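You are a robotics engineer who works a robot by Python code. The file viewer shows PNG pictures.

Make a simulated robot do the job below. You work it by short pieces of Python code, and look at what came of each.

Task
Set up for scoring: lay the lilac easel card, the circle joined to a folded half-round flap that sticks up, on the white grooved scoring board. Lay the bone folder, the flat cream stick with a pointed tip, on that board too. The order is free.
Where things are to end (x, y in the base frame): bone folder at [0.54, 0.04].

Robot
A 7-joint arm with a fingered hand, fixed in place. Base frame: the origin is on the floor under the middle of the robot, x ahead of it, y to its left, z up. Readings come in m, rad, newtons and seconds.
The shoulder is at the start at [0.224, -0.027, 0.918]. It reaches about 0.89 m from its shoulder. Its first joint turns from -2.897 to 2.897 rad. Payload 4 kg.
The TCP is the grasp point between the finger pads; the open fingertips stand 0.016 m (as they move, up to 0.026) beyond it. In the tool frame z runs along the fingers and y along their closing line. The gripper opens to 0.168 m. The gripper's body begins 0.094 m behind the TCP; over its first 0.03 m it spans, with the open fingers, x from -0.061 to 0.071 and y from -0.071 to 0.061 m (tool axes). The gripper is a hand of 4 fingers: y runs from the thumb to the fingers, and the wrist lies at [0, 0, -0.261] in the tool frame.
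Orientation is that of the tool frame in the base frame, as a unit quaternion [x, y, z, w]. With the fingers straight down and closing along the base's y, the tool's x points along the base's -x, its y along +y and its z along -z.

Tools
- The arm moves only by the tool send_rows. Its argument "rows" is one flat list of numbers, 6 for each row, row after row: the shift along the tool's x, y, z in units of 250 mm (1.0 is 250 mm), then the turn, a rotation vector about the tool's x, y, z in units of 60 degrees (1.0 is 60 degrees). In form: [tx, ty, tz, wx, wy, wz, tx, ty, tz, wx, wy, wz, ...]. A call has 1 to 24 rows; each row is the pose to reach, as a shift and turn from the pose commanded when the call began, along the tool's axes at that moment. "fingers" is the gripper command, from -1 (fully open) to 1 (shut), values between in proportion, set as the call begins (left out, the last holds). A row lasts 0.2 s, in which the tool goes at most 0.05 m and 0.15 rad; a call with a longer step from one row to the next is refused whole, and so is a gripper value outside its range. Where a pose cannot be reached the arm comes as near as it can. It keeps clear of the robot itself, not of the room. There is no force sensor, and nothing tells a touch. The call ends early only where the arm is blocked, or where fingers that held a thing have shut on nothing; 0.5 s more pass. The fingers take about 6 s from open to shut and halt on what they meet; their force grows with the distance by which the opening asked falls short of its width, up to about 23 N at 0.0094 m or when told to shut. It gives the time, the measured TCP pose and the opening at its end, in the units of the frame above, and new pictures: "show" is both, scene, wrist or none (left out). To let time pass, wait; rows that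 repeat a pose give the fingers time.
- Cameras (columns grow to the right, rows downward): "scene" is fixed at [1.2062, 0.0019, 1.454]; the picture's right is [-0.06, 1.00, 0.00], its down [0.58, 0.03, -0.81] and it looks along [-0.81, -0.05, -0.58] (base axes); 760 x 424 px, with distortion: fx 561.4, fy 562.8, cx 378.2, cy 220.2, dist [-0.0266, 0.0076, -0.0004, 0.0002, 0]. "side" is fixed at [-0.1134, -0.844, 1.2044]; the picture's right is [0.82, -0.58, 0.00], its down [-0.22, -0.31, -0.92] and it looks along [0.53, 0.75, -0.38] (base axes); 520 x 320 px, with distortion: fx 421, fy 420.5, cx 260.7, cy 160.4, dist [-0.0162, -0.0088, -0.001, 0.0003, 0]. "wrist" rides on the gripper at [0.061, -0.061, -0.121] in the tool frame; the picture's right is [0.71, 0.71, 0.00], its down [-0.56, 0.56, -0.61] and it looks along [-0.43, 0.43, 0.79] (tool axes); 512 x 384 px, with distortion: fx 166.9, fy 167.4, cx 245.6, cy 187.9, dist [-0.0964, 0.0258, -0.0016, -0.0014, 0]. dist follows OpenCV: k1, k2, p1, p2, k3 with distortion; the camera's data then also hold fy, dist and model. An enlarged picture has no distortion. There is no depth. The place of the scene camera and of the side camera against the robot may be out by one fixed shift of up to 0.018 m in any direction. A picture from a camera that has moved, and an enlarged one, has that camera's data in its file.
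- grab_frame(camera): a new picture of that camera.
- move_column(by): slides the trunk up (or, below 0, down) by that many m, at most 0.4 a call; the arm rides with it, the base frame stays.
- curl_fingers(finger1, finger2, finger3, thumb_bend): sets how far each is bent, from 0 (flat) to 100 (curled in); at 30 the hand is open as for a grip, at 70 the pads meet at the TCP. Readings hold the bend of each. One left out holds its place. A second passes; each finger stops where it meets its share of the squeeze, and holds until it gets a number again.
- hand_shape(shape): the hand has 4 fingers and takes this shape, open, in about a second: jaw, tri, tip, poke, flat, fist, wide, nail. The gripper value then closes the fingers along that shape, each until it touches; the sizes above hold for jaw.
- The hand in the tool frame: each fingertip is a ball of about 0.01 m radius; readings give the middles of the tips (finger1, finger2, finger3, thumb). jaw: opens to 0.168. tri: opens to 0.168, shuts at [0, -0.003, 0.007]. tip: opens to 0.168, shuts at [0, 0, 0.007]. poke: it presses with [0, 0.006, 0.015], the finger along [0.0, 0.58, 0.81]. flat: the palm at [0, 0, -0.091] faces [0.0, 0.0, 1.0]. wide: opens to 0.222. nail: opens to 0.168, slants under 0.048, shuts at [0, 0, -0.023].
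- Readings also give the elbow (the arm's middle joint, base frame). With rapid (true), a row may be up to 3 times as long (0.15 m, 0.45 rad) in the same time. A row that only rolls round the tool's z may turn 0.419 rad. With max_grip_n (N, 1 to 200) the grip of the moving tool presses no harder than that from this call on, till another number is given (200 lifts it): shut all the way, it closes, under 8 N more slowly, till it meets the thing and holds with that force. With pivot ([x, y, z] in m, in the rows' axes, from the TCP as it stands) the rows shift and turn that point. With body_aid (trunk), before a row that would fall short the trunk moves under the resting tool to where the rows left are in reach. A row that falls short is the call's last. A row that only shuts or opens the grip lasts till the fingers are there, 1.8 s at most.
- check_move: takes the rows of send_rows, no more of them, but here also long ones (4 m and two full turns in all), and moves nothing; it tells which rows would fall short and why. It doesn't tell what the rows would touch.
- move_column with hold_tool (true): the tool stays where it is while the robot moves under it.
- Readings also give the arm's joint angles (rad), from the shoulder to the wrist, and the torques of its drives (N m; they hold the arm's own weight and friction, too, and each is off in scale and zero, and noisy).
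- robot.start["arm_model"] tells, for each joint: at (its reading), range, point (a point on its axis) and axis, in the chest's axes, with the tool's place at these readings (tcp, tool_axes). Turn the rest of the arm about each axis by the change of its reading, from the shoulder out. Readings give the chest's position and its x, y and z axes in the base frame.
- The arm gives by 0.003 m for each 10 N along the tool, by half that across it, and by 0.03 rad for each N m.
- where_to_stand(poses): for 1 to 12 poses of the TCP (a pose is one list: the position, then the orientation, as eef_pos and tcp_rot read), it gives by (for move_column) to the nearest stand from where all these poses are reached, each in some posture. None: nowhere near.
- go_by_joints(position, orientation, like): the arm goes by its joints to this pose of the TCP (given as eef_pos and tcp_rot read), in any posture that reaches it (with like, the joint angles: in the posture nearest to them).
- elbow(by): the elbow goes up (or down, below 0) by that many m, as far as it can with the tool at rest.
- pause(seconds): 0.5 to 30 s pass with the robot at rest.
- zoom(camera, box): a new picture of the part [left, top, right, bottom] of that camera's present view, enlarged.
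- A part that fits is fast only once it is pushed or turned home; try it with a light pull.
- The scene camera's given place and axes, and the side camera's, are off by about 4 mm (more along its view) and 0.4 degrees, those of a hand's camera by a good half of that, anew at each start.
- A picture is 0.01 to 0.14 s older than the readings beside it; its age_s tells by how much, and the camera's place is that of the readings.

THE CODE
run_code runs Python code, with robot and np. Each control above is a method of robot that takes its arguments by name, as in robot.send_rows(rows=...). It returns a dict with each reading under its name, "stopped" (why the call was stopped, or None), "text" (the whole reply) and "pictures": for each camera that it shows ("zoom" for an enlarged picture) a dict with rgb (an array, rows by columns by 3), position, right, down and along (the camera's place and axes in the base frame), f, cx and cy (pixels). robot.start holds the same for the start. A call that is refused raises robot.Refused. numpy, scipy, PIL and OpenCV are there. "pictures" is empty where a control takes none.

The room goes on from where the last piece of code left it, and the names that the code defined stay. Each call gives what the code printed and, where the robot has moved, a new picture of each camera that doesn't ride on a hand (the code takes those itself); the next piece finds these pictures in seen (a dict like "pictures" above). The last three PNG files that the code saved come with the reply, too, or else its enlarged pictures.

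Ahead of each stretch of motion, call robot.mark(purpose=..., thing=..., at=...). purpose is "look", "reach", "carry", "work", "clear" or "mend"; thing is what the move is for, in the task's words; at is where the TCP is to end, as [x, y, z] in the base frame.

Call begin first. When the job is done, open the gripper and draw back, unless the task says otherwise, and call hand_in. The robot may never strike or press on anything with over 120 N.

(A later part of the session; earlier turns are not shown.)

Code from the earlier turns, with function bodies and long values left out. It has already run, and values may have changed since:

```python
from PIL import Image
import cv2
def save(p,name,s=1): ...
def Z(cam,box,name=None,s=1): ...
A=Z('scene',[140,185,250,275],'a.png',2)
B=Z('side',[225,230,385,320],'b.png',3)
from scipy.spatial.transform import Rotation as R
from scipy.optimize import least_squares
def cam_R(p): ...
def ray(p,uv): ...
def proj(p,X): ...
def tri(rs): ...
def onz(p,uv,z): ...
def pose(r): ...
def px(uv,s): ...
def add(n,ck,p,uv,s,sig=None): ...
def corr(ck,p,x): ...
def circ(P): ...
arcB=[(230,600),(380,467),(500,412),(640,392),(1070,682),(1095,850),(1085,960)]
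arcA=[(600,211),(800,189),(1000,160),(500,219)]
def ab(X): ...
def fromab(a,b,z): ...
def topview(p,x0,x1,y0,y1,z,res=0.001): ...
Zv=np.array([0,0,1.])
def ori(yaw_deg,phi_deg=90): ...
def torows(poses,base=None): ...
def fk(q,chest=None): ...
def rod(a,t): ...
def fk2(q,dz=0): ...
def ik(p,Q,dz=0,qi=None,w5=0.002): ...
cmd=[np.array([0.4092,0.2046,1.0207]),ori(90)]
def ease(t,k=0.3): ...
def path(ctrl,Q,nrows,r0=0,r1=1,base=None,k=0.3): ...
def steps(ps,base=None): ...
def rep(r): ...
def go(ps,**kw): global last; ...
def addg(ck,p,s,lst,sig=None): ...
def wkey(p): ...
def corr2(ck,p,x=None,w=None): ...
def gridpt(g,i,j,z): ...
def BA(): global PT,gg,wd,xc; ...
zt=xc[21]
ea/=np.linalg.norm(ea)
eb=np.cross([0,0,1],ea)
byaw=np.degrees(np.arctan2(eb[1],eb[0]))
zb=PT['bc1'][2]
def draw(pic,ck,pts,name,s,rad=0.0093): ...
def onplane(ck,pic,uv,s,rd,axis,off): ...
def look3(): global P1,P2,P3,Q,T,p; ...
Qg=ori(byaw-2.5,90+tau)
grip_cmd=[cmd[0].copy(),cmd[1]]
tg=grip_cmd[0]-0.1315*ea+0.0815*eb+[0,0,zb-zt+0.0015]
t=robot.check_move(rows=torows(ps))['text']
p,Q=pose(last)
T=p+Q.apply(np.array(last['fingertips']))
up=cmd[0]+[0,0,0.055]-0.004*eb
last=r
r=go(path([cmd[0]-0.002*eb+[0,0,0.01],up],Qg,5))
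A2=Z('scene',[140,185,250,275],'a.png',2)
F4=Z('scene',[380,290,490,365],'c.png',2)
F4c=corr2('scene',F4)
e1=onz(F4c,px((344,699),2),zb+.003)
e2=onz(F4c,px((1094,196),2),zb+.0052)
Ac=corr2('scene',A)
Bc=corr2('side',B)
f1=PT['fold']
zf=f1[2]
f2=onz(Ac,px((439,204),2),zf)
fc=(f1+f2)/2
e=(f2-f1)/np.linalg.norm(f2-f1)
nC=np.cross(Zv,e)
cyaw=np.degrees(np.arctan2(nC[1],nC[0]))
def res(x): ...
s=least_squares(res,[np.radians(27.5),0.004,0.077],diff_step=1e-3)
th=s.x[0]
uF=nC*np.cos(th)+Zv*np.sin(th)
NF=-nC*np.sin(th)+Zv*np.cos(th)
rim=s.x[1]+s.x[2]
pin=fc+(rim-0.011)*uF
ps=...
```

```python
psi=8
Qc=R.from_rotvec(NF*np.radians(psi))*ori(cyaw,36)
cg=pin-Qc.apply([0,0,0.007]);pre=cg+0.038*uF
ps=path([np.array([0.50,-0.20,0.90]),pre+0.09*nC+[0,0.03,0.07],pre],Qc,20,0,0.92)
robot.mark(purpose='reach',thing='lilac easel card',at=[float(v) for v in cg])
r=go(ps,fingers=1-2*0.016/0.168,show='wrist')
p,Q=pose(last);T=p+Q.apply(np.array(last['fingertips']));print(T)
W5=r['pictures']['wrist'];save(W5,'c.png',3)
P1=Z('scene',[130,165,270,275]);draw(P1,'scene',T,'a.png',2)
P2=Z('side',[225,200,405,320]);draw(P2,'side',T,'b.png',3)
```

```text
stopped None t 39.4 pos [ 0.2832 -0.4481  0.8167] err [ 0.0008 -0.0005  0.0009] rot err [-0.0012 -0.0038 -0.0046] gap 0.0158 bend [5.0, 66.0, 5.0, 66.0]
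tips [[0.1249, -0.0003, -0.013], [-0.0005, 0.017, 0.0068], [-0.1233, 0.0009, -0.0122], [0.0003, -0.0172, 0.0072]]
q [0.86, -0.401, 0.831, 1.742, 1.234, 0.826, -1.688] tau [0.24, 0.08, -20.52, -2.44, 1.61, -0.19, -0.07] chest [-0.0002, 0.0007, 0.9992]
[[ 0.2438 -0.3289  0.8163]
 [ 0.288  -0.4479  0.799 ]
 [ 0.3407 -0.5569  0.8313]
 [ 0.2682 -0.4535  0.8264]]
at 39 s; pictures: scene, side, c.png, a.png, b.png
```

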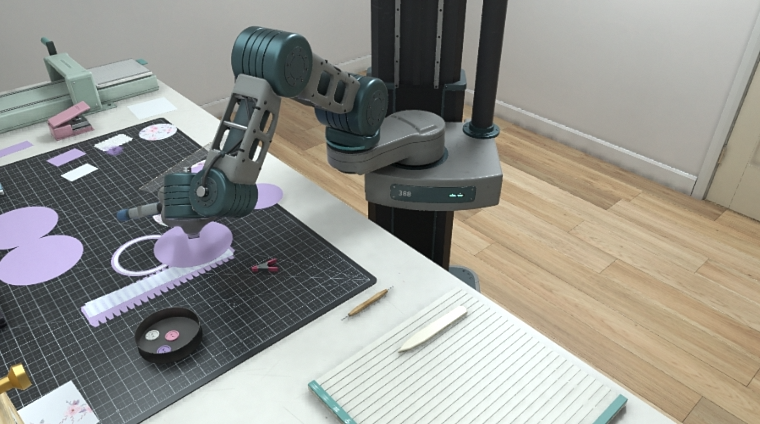

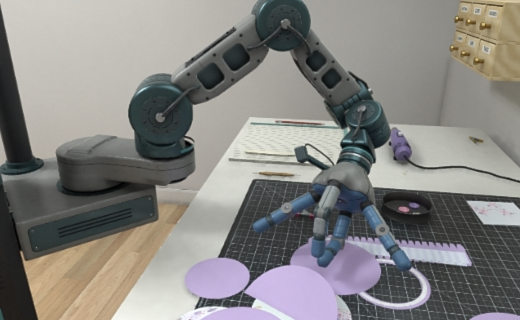

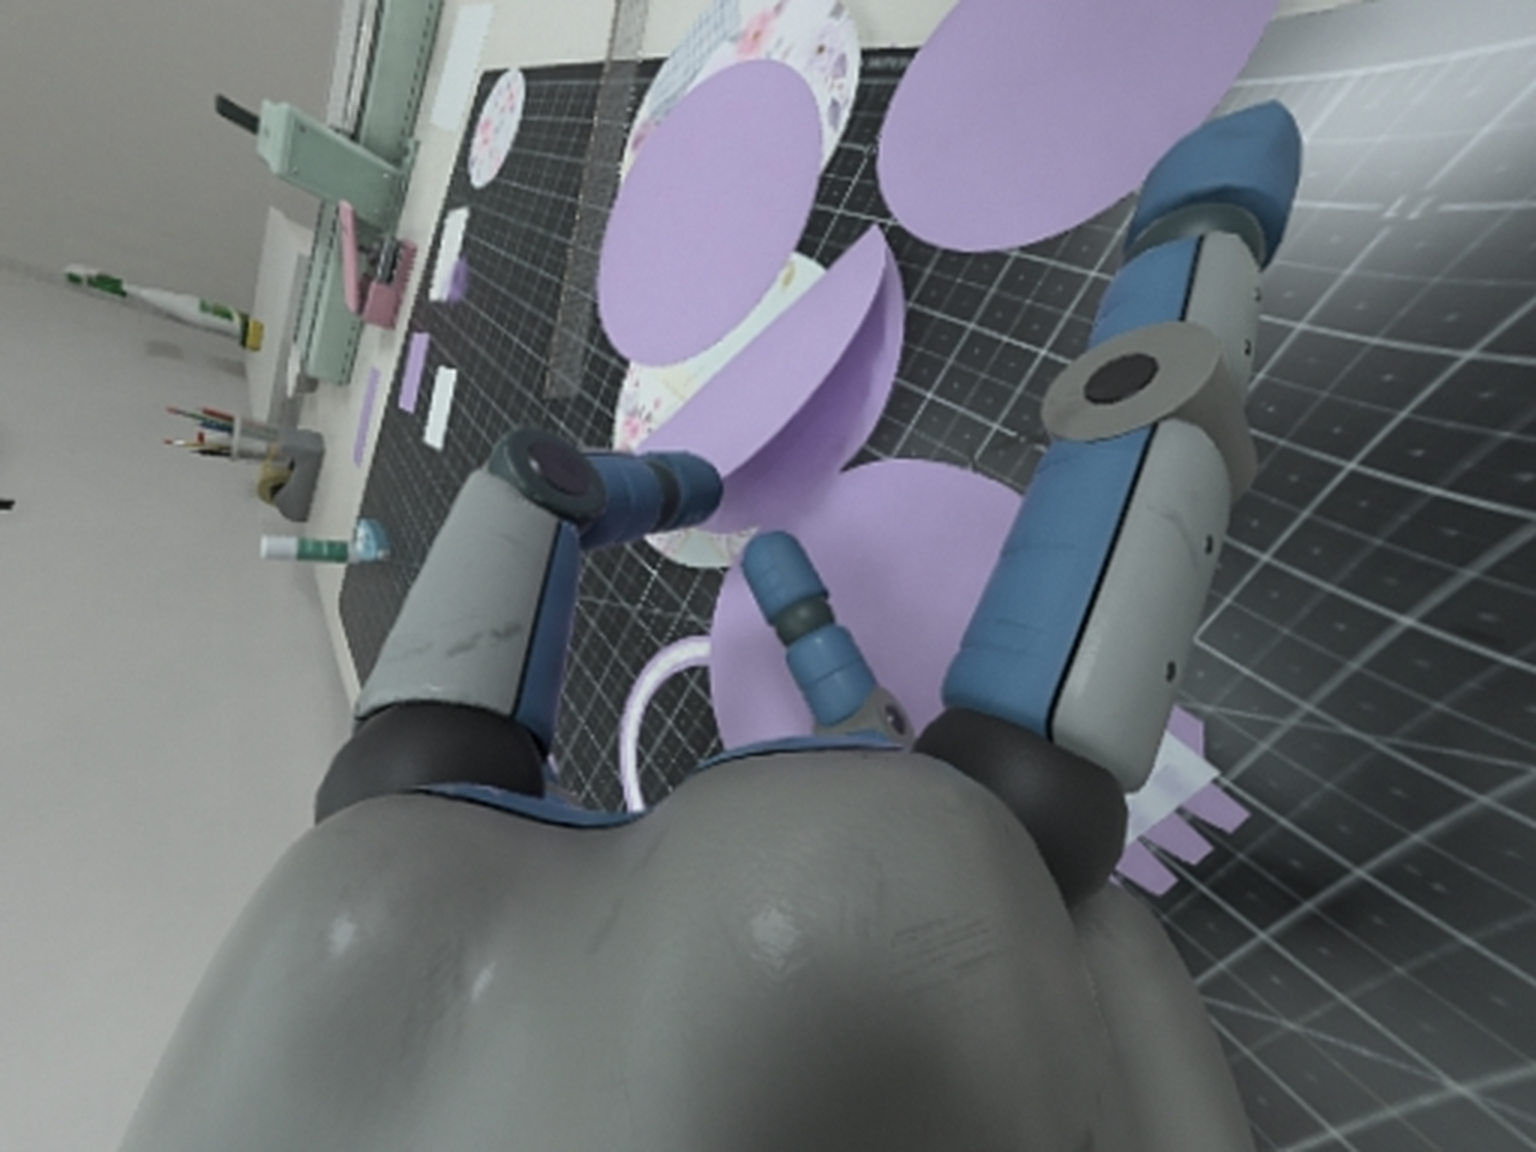

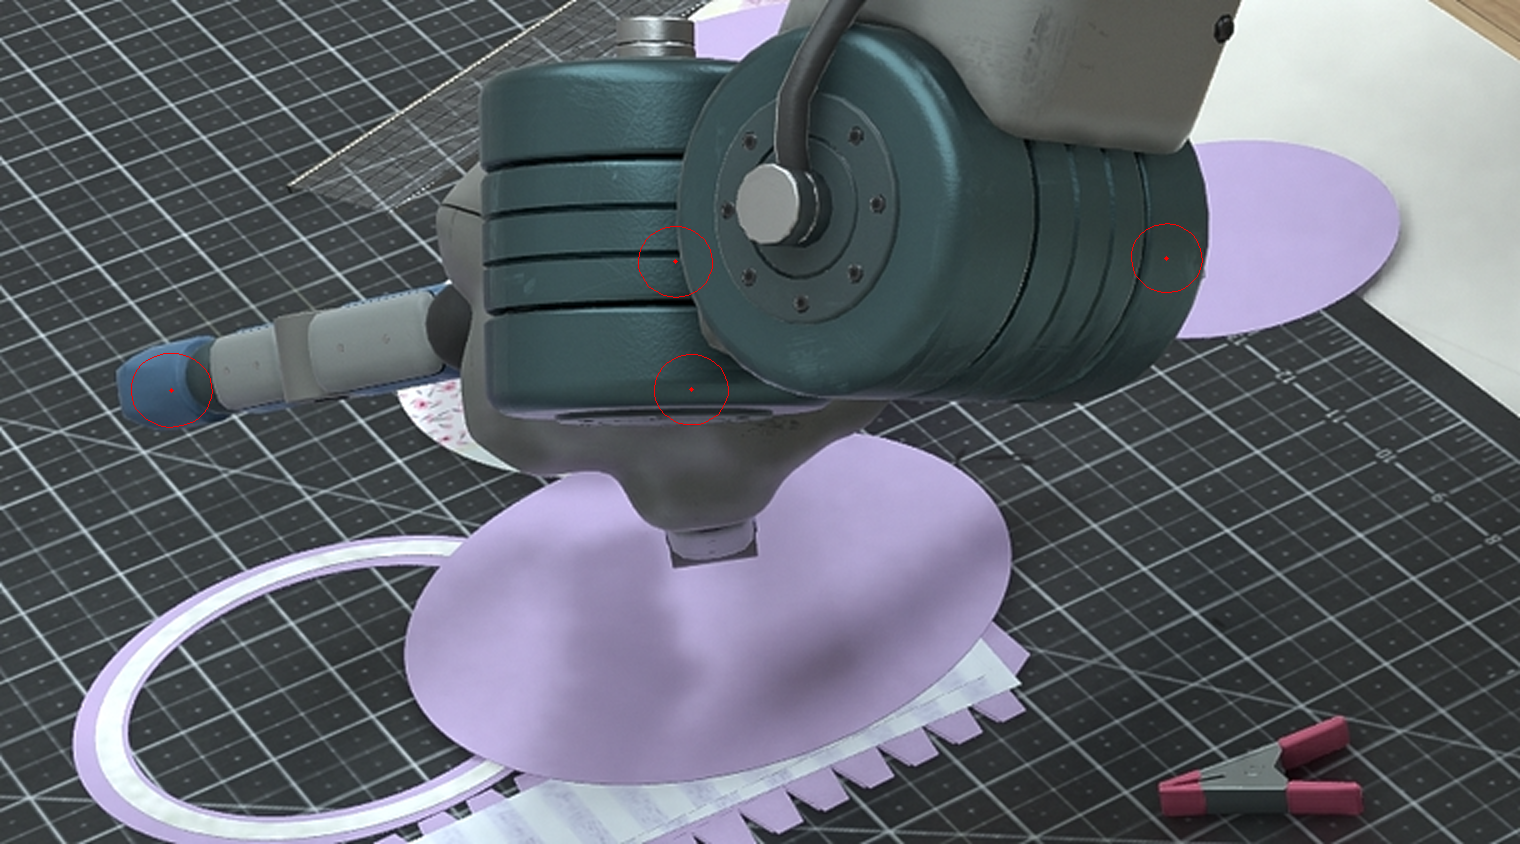

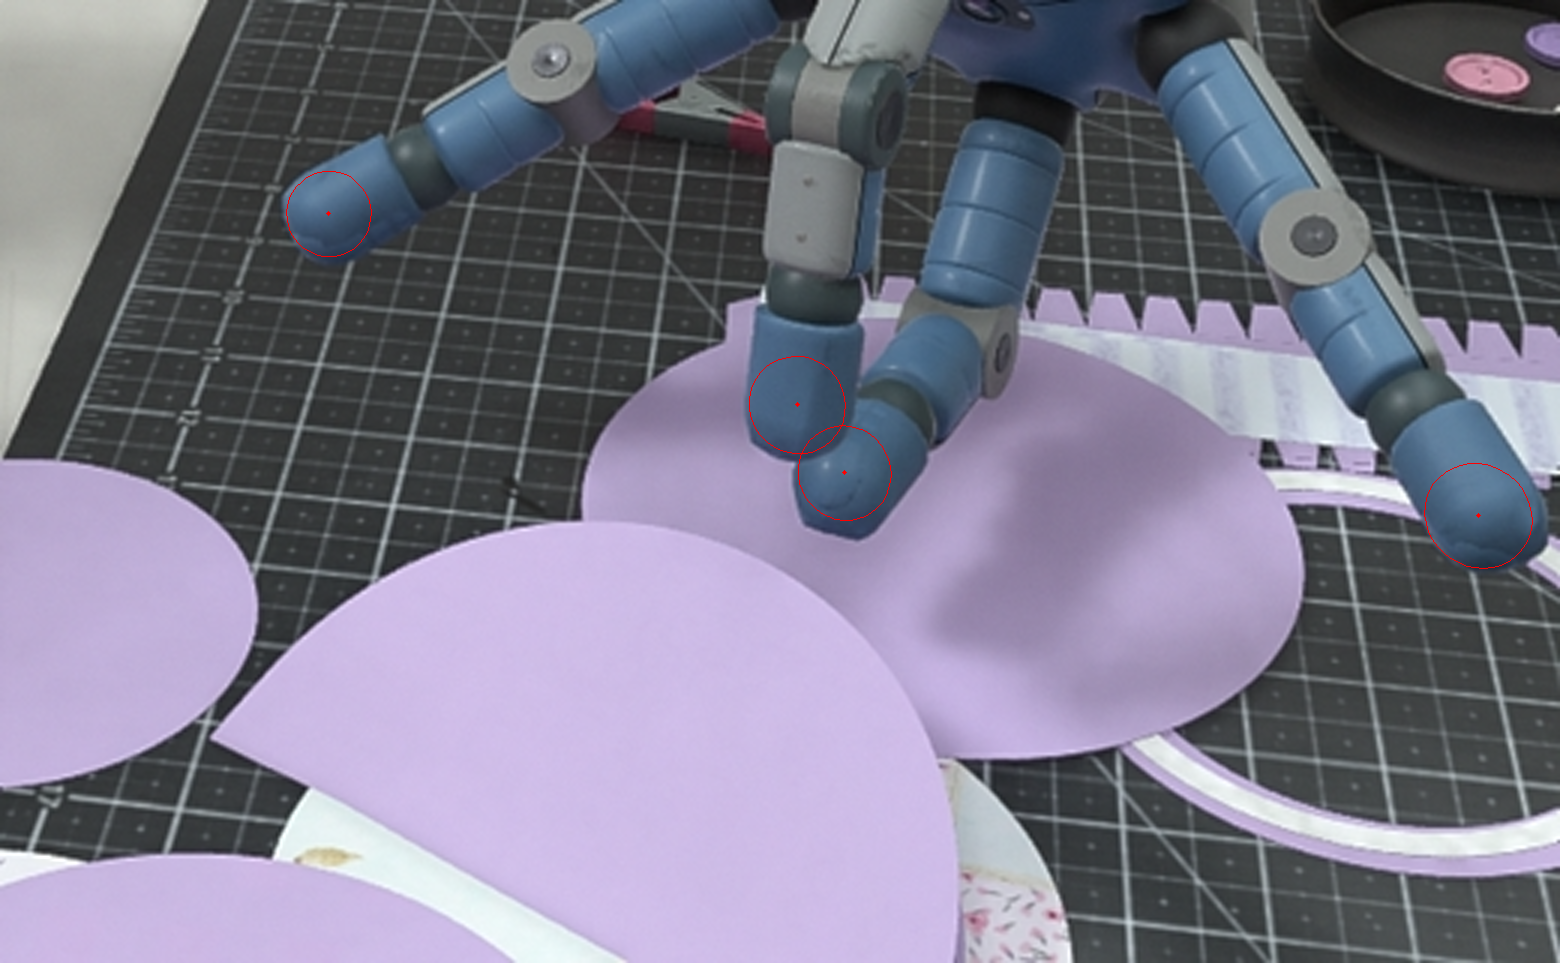

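```python
def drawcard(pic,ck,name,s):
    draw(pic,ck,T,name,s);im=np.array(Image.open(name));pc=corr2(ck,pic)
    t=np.linspace(-0.06,np.pi+0.06,80);C=fc+0.0047*uF+0.0766*(np.cos(t)[:,None]*e+np.sin(t)[:,None]*uF)
    cv2.polylines(im,[np.round((proj(pc,C)+.5)*s-.5).astype(np.int32)],True,(0,255,0),1)
    cv2.circle(im,tuple(int(v) for v in (proj(pc,pin)[0]+.5)*s),4,(0,255,0),-1);Image.fromarray(im).save(name)
P3=Z('wrist',[185,65,345,205]);drawcard(P3,'wrist','a.png',3)
print([( (t-pin)@uF,(t-pin)@NF,(t-pin)@e) for t in T[[1,3]]])
```

```text
[(np.float64(0.04185593577959097), np.float64(-0.016229526869141142), np.float64(0.0008687245215469854)), (np.float64(0.03611942153157498), np.float64(0.017497365708108226), np.float64(0.0006980746900525478))]
at 39 s; pictures: a.png
```

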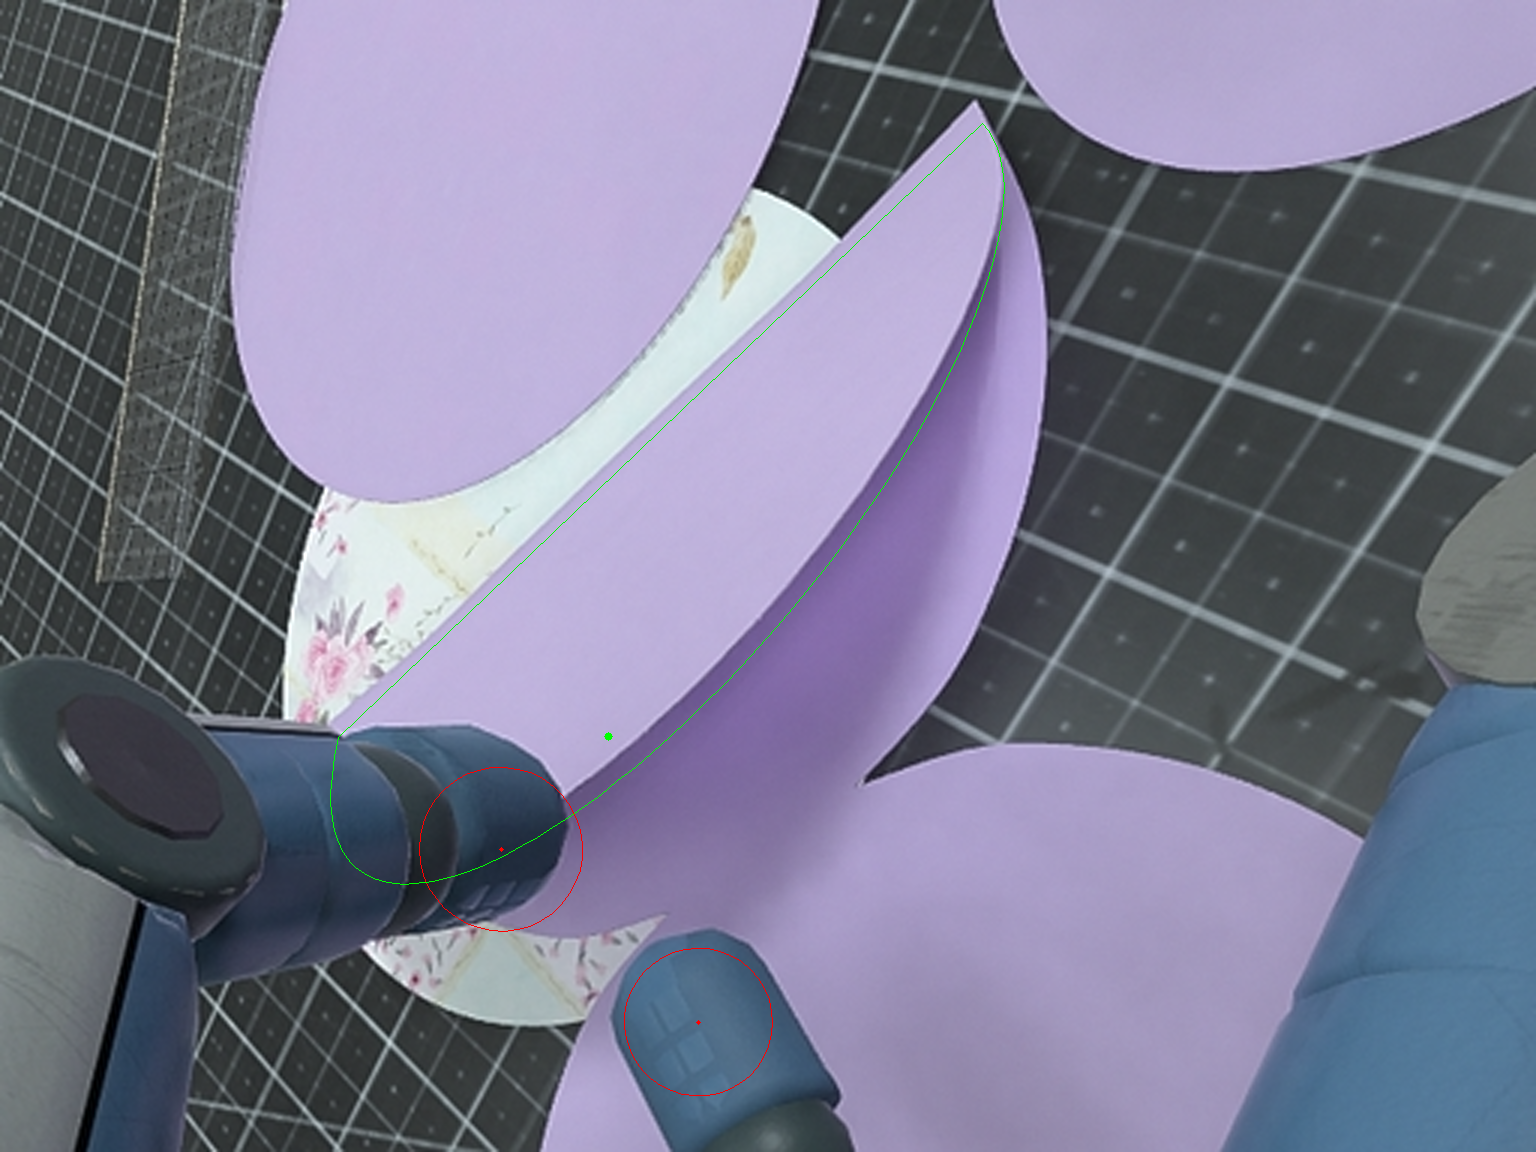

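```python
tg=cmd[0]-0.0405*uF-0.0008*e
robot.mark(purpose='reach',thing='lilac easel card',at=[float(v) for v in tg])
r=go(path([tg],Qc,6))
P3=Z('wrist',[185,65,375,215],'a.png',2)
r=go([(cmd[0].copy(),Qc)],fingers=1,max_grip_n=10)
p,Q=pose(last);T=p+Q.apply(np.array(last['fingertips']));print([( (t-pin)@uF,(t-pin)@NF,(t-pin)@e) for t in T[[1,3]]])
P3=Z('wrist',[185,65,375,215],'b.png',2)
P2=Z('side',[225,200,405,320]);drawcard(P2,'side','c.png',3)
```

```text
stopped None t 41.0 pos [ 0.2491 -0.4569  0.7995] err [ 0.0015 -0.0001  0.0023] rot err [-0.0012 -0.0038 -0.0046] gap 0.0158 bend [5.0, 66.0, 5.0, 66.0]
tips [[0.1249, -0.0003, -0.013], [-0.0005, 0.017, 0.0068], [-0.1233, 0.0009, -0.0122], [0.0003, -0.0172, 0.0072]]
q [0.963, -0.471, 0.817, 1.854, 1.136, 0.763, -1.574] tau [0.18, 0.62, -19.31, -2.42, 1.73, -0.08, -0.02] chest [-0.0005, -0.001, 0.9972]
stopped None t 42.1 pos [ 0.2491 -0.457   0.7994] err [ 0.0015 -0.0002  0.0022] rot err [-0.0012 -0.0038 -0.0046] gap 0.0 bend [9.0, 70.0, 8.0, 70.0]
tips [[0.12, 0.0001, -0.0088], [-0.0005, 0.0092, 0.0073], [-0.1218, 0.0002, -0.0106], [0.0002, -0.0093, 0.0071]]
q [0.963, -0.471, 0.817, 1.854, 1.136, 0.763, -1.573] tau [0.28, 0.54, -19.6, -2.35, 1.76, -0.09, -0.04] chest [-0.0005, -0.001, 0.9972]
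[(np.float64(0.0009318210901243172), np.float64(-0.007812685921495798), np.float64(0.0001320337861735414)), (np.float64(-0.0018001065592630676), np.float64(0.010494299107240639), np.float64(-0.0002813310359056185))]
at 42 s; pictures: scene, side, a.png, b.png, c.png
```

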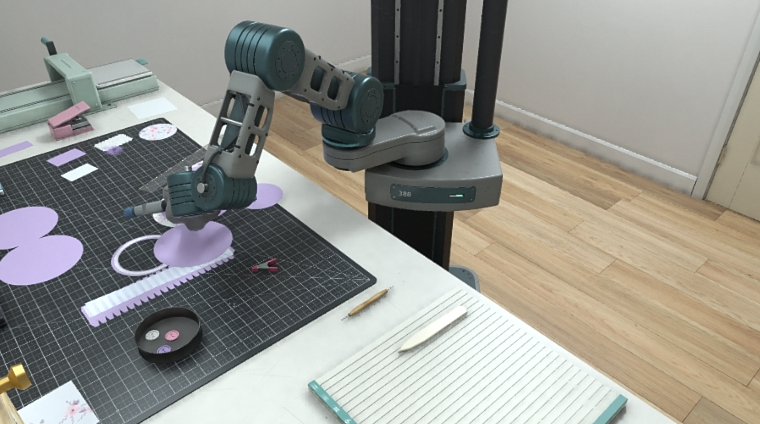

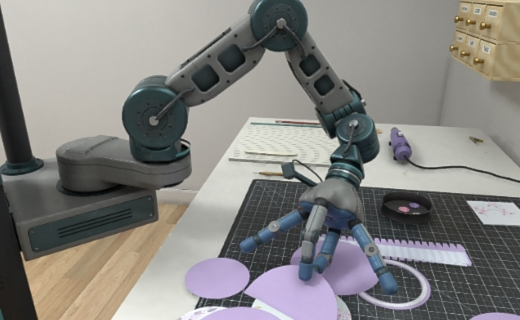

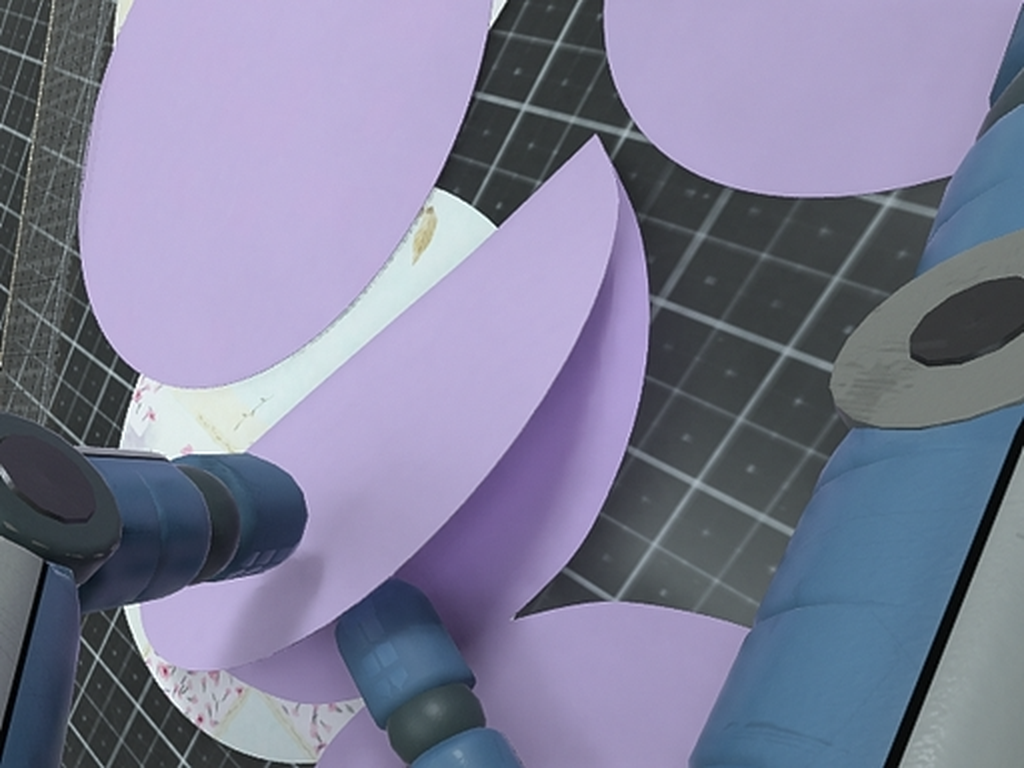

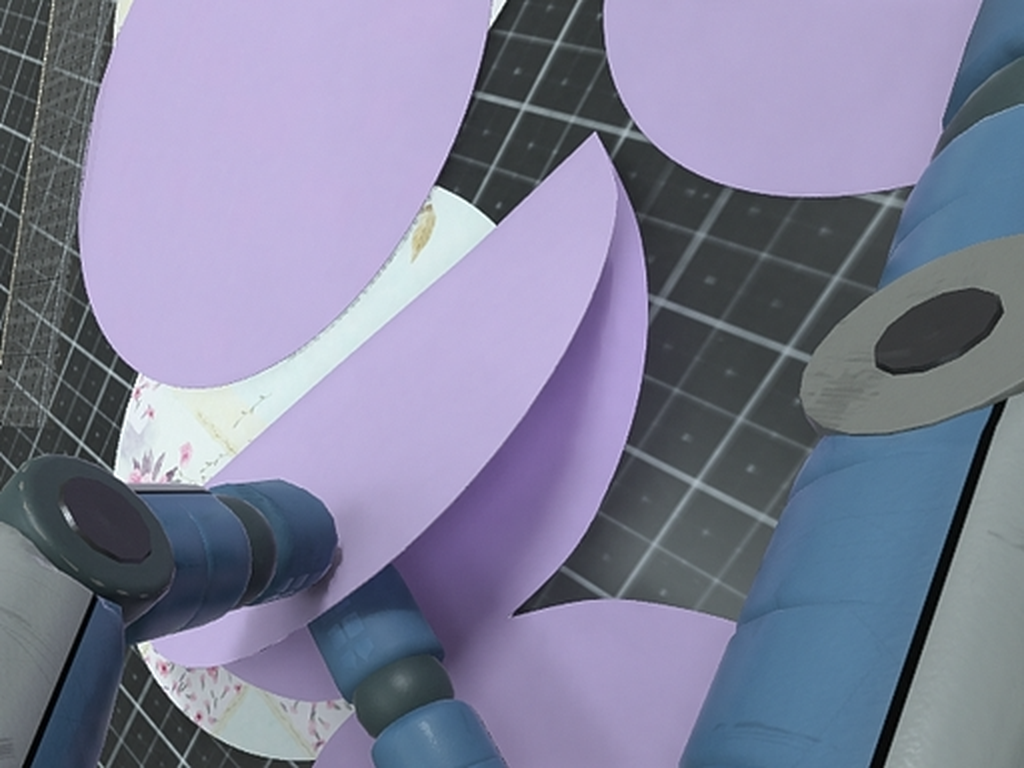

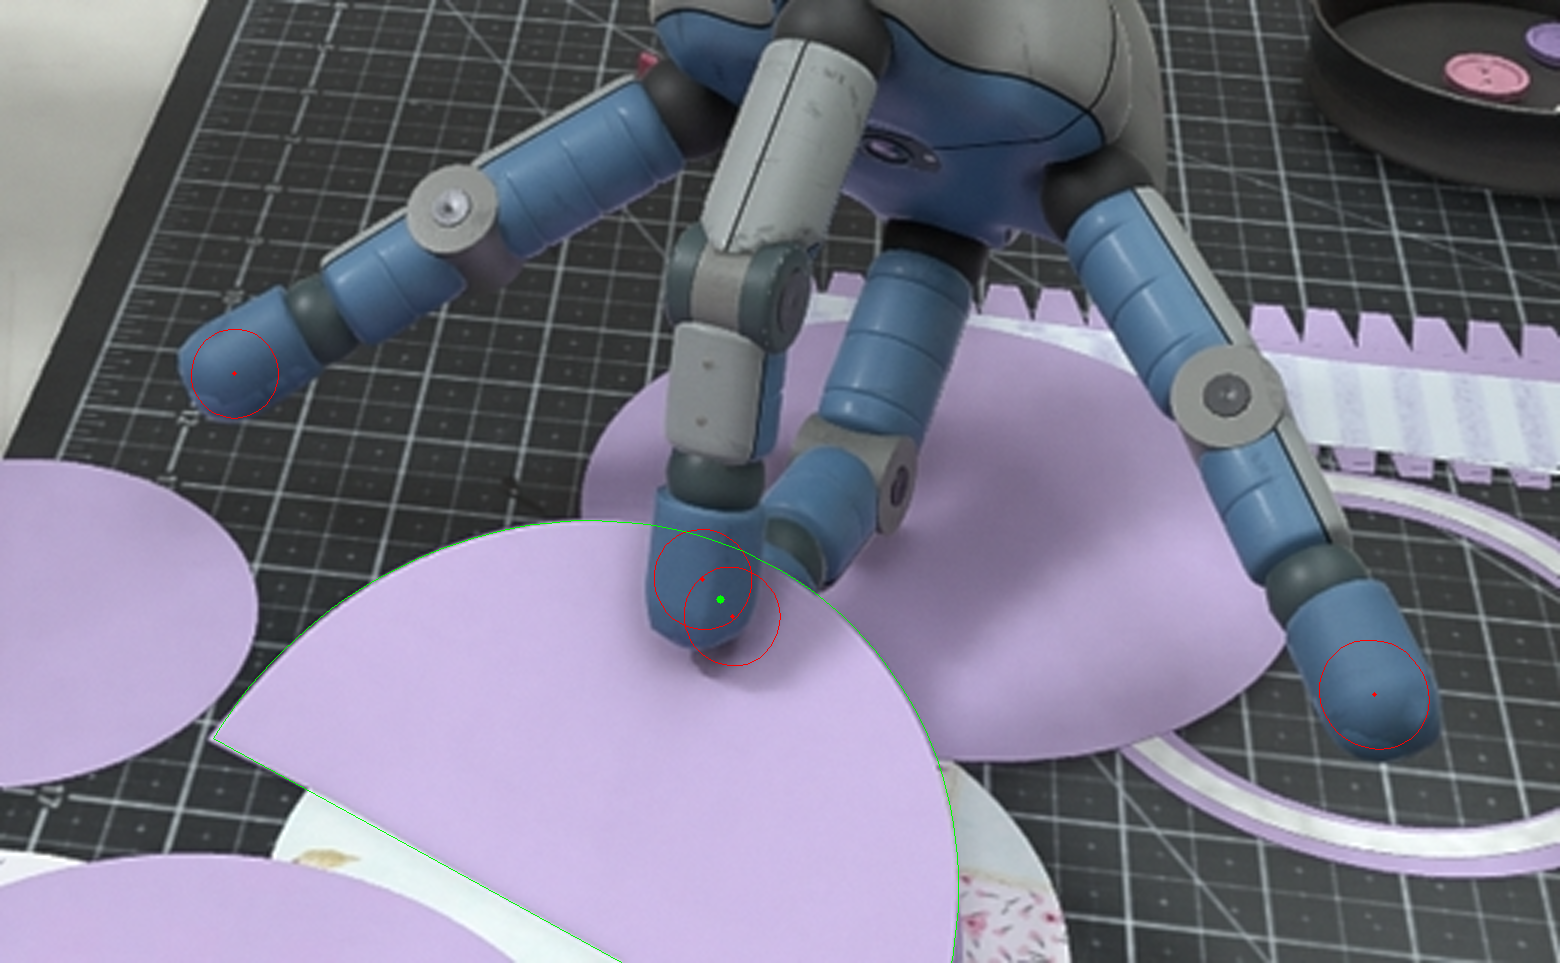

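```python
card_grip_cmd=[cmd[0].copy(),cmd[1]];card_grip_rd=last
Rz=R.from_rotvec([0,0,np.radians(byaw+90-cyaw)]);Qp=Rz*Qc
pl=fromab(0.205,0.19,zb+pin[2]-zf)-Qp.apply([0,0,0.007])
robot.mark(purpose='carry',thing='lilac easel card',at=[float(v) for v in pl])
r=go(path([cmd[0]+[0,0,0.06]],Qc,8,k=0.45),show='wrist')
p,Q=pose(last);T=p+Q.apply(np.array(last['fingertips']))
W6=r['pictures']['wrist'];save(W6,'a.png',3)
P1=Z('scene',[110,135,290,285],'b.png',2)
P2=Z('side',[215,170,425,320],'c.png',3)
```

```text
stopped None t 44.1 pos [ 0.2478 -0.4572  0.8598] err [ 0.0002 -0.0004  0.0026] rot err [-0.0002  0.0009 -0.0042] gap 0.0 bend [27.0, 70.0, 27.0, 70.0]
tips [[0.097, 0.0004, 0.0047], [-0.0005, 0.0092, 0.0073], [-0.0971, -0.0005, 0.0054], [0.0002, -0.0093, 0.0071]]
q [0.937, -0.447, 0.679, 1.845, 1.279, 0.817, -1.775] tau [-0.23, 0.65, -18.62, -3.05, 1.79, -0.22, -0.09] chest [-0.0005, -0.001, 0.9972]
at 44 s; pictures: scene, side, a.png, b.png, c.png
```

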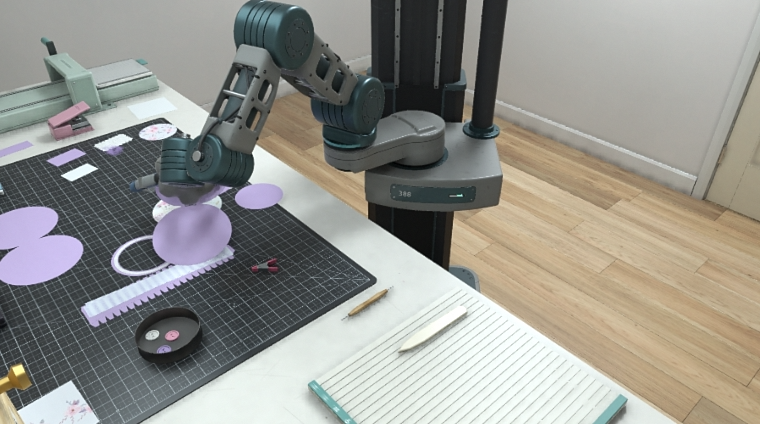

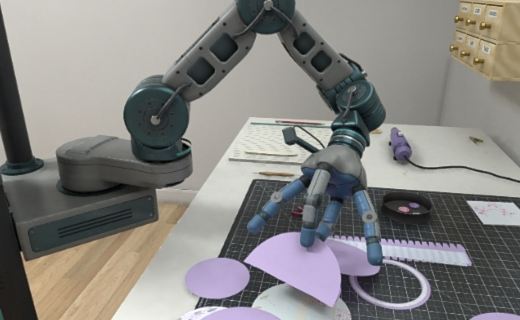

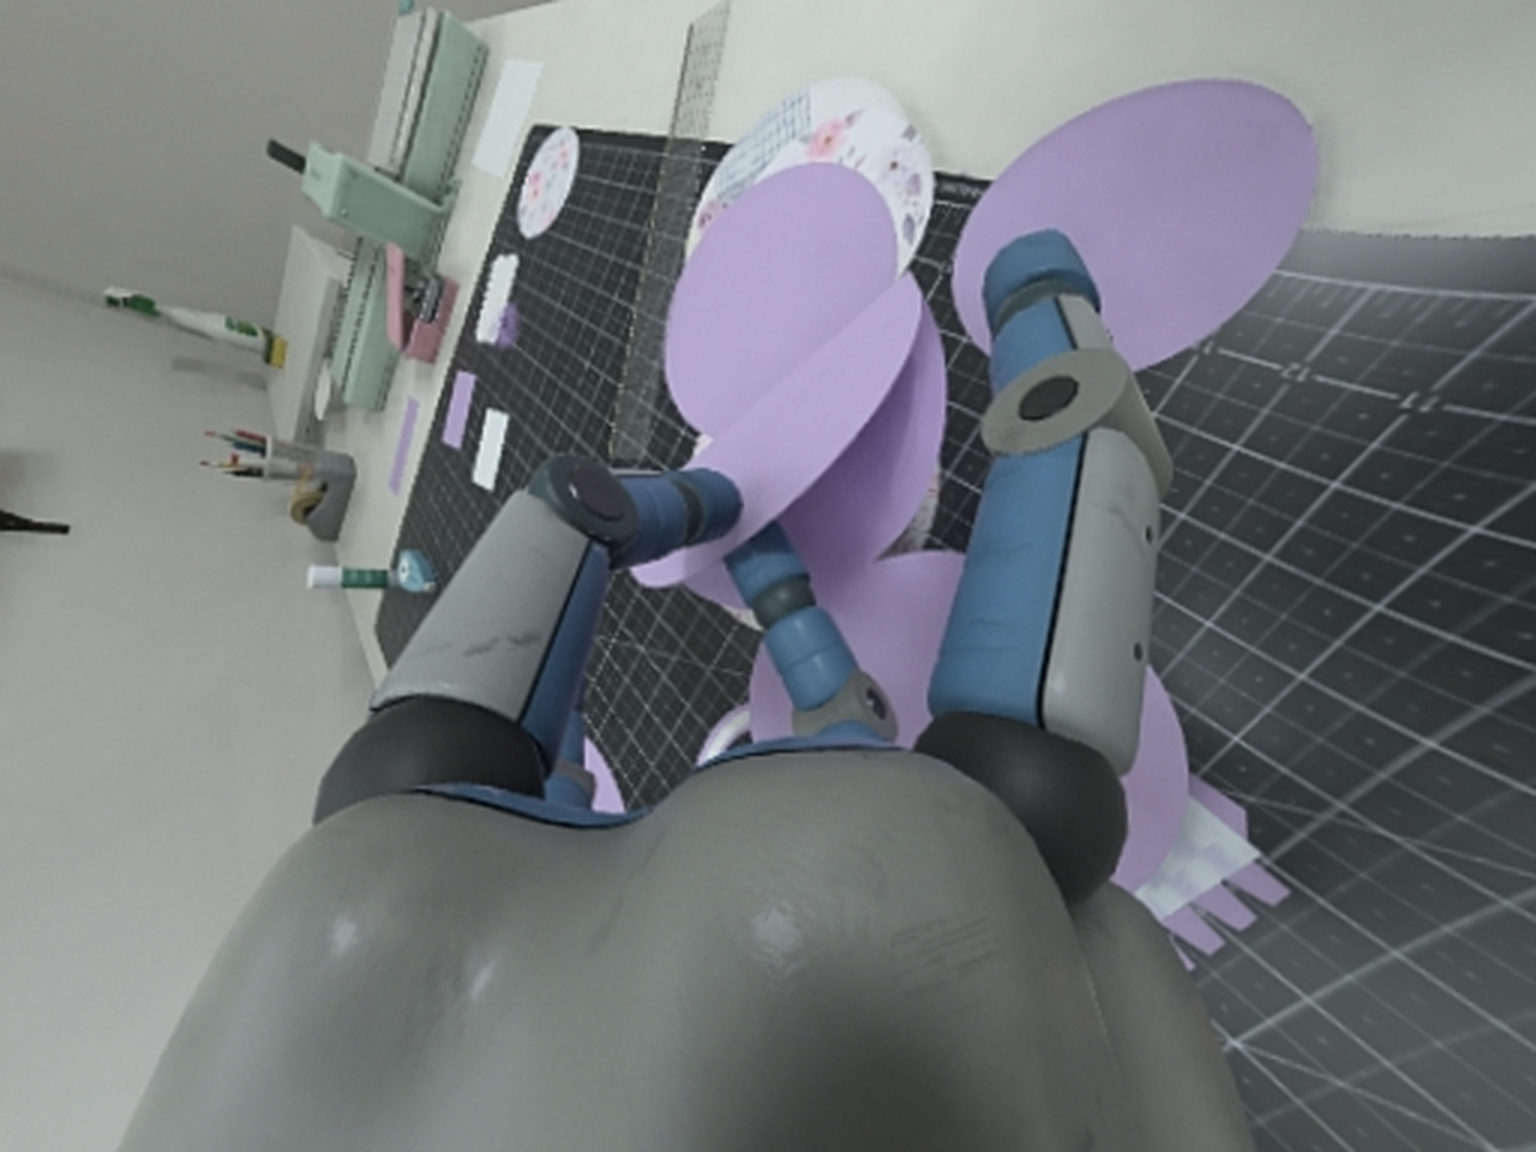

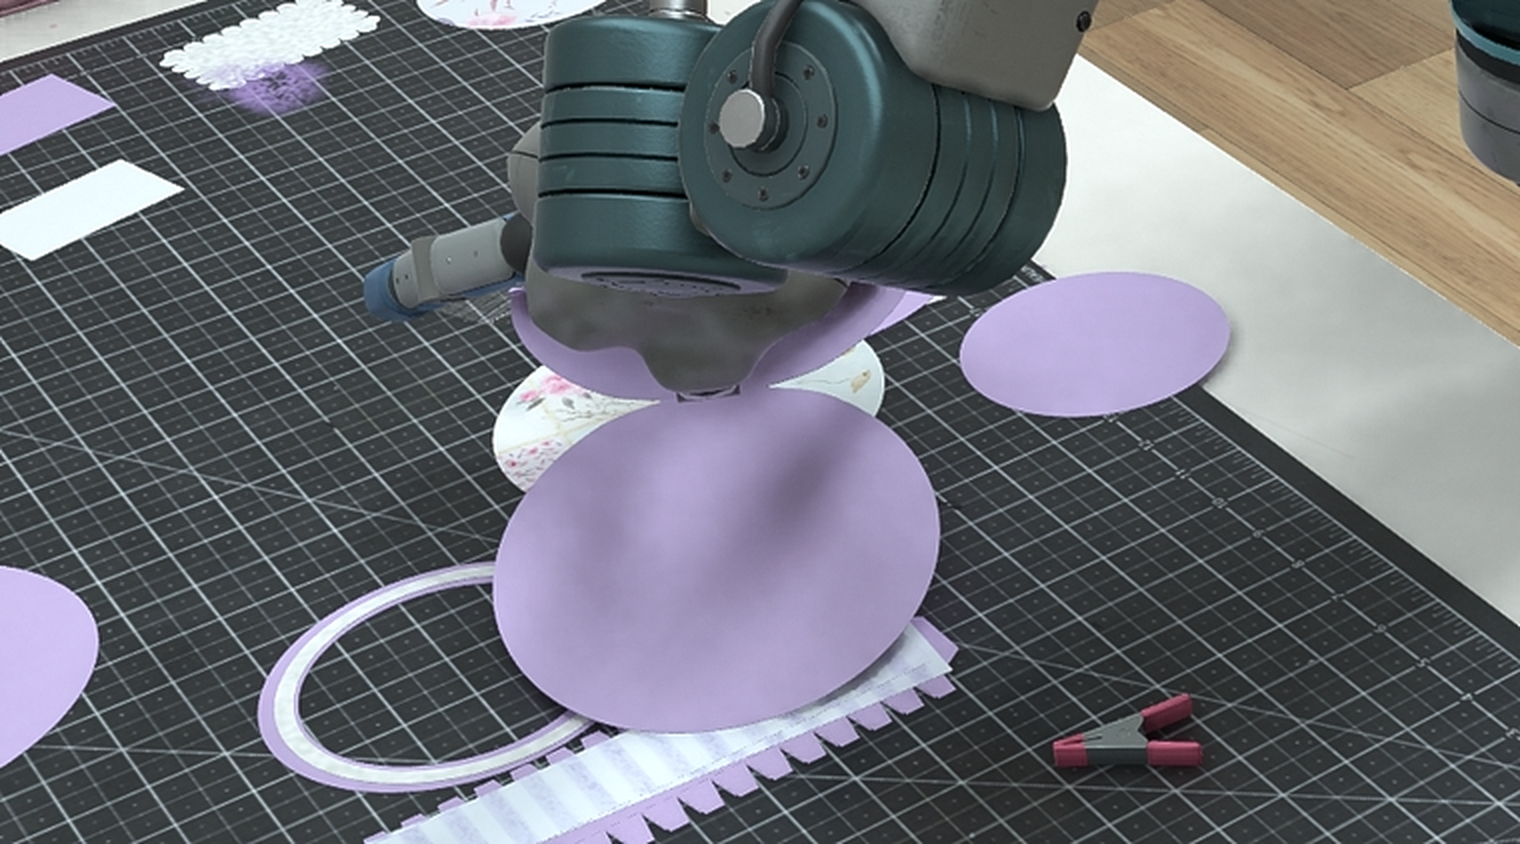

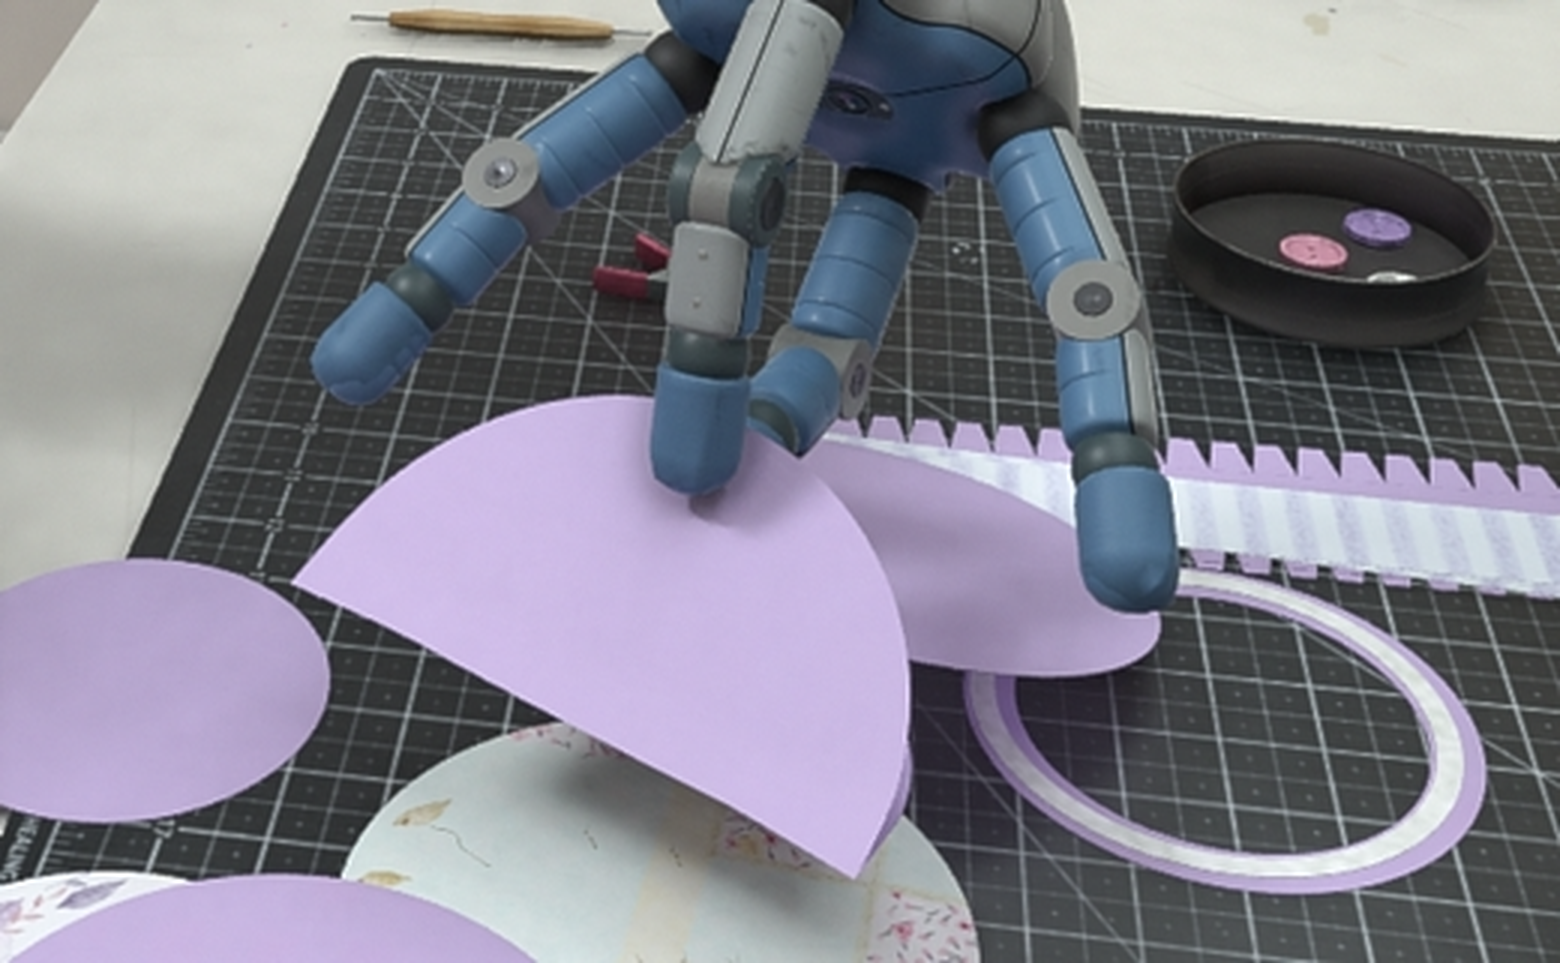

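```python
P1c=corr2('scene',P1);P2c=corr2('side',P2);W6c=corr2('wrist',W6)
ptsS=[(940,520),(493,590),(670,732),(820,388),(560,446),(545,687),(900,633),(800,707),(900,425)]
ptsD=[(1161,628),(1040,677),(930,662),(1050,512),(950,469),(860,446),(1120,668)]
def fitcircle(sets,c0,n0):
    def res(x):
        N=np.array([x[3],x[4],1.]);N/=np.linalg.norm(N);out=[]
        for pc,pts,s in sets:
            for a in pts:
                o,d=ray(pc,px(a,s));X=o+d*((x[:3]-o)@N)/(d@N);out.append(np.linalg.norm(X-x[:3])-0.0767)
        return out
    s=least_squares(res,np.r_[c0,n0]);N=np.r_[s.x[3:],1];N/=np.linalg.norm(N);return s.x[:3],N,np.abs(s.fun).max()
c,N,er=fitcircle([(P1c,ptsS,2),(P2c,ptsD,3)],[0.32,-0.44,0.79],[0.3,0.1])
tilt=np.arccos(N[2]);print(c,N,er,'tilt',np.degrees(tilt),'lowest',c[2]-0.0767*np.sin(tilt),'hinge z',c[2]+0.074*np.sin(tilt))
print('fold corner',tri([ray(P2c,px((292,582),3)),ray(W6c,px((909,272),3))]))
print('neck',tri([ray(P1c,px((768,386),2)),ray(W6c,px((872,560),3))]))
g=robot.grab_frame(camera='wrist');save(g['pictures']['wrist'],'a.png',2)
```

```text
[ 0.3262 -0.435   0.7858] [0.2857 0.0622 0.9563] 0.0025155146301391734 tilt 17.001155321756023 lowest 0.7633940421323193 hinge z 0.8074573639867858
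fold corner (array([ 0.1645, -0.4025,  0.8202]), [np.float64(0.00019297542377568107), np.float64(0.00019297542377558362)])
neck (array([ 0.2531, -0.4376,  0.8061]), [np.float64(0.0007708957168824252), np.float64(0.0007708957168825155)])
at 44 s; pictures: a.png
```

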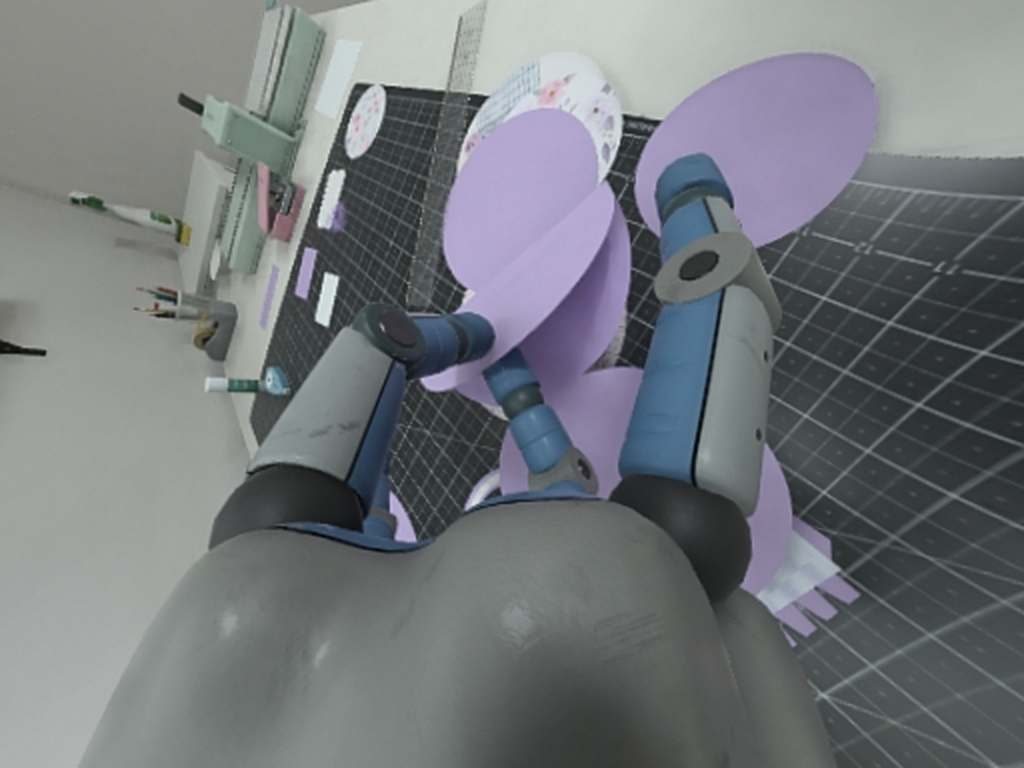

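```python
Qc2=R.from_rotvec(e*np.radians(10))*Qc
print(Qc.apply(Zv),Qc2.apply(Zv))
ps=path([cmd[0]+[0,0,0.075]+0.004*nC],Qc2,8,k=0.45)
t=robot.check_move(rows=torows(ps))['text'];print(t)
assert t.startswith('every') and Qc2.apply(Zv)[2]<Qc.apply(Zv)[2]
r=go(ps,show='wrist')
W6=r['pictures']['wrist'];save(W6,'a.png',3)
P1=Z('scene',[100,120,290,285],'b.png',2)
P2=Z('side',[215,140,425,320],'c.png',3)
```

```text
[-0.7306 -0.3547 -0.5834] [-0.6217 -0.3232 -0.7135]
every row is in reach
fingertips at the last pose, as now bent (base frame): [[0.212, -0.368, 0.922], [0.254, -0.456, 0.922], [0.287, -0.547, 0.938], [0.241, -0.46, 0.936]]
stopped None t 46.1 pos [ 0.251  -0.4552  0.9344] err [-0.0005  0.0005  0.0022] rot err [-0.0022  0.0029 -0.0051] gap 0.0 bend [27.0, 70.0, 27.0, 70.0]
tips [[0.097, 0.0004, 0.0047], [-0.0005, 0.0092, 0.0073], [-0.0971, -0.0005, 0.0054], [-0.0005, -0.0087, 0.0077]]
q [0.935, -0.398, 0.414, 1.789, 1.372, 0.918, -2.051] tau [0.29, 0.36, -16.27, -4.03, 1.24, -0.5, 0.01] chest [-0.0006, -0.001, 0.9972]
at 47 s; pictures: scene, side, a.png, b.png, c.png
```

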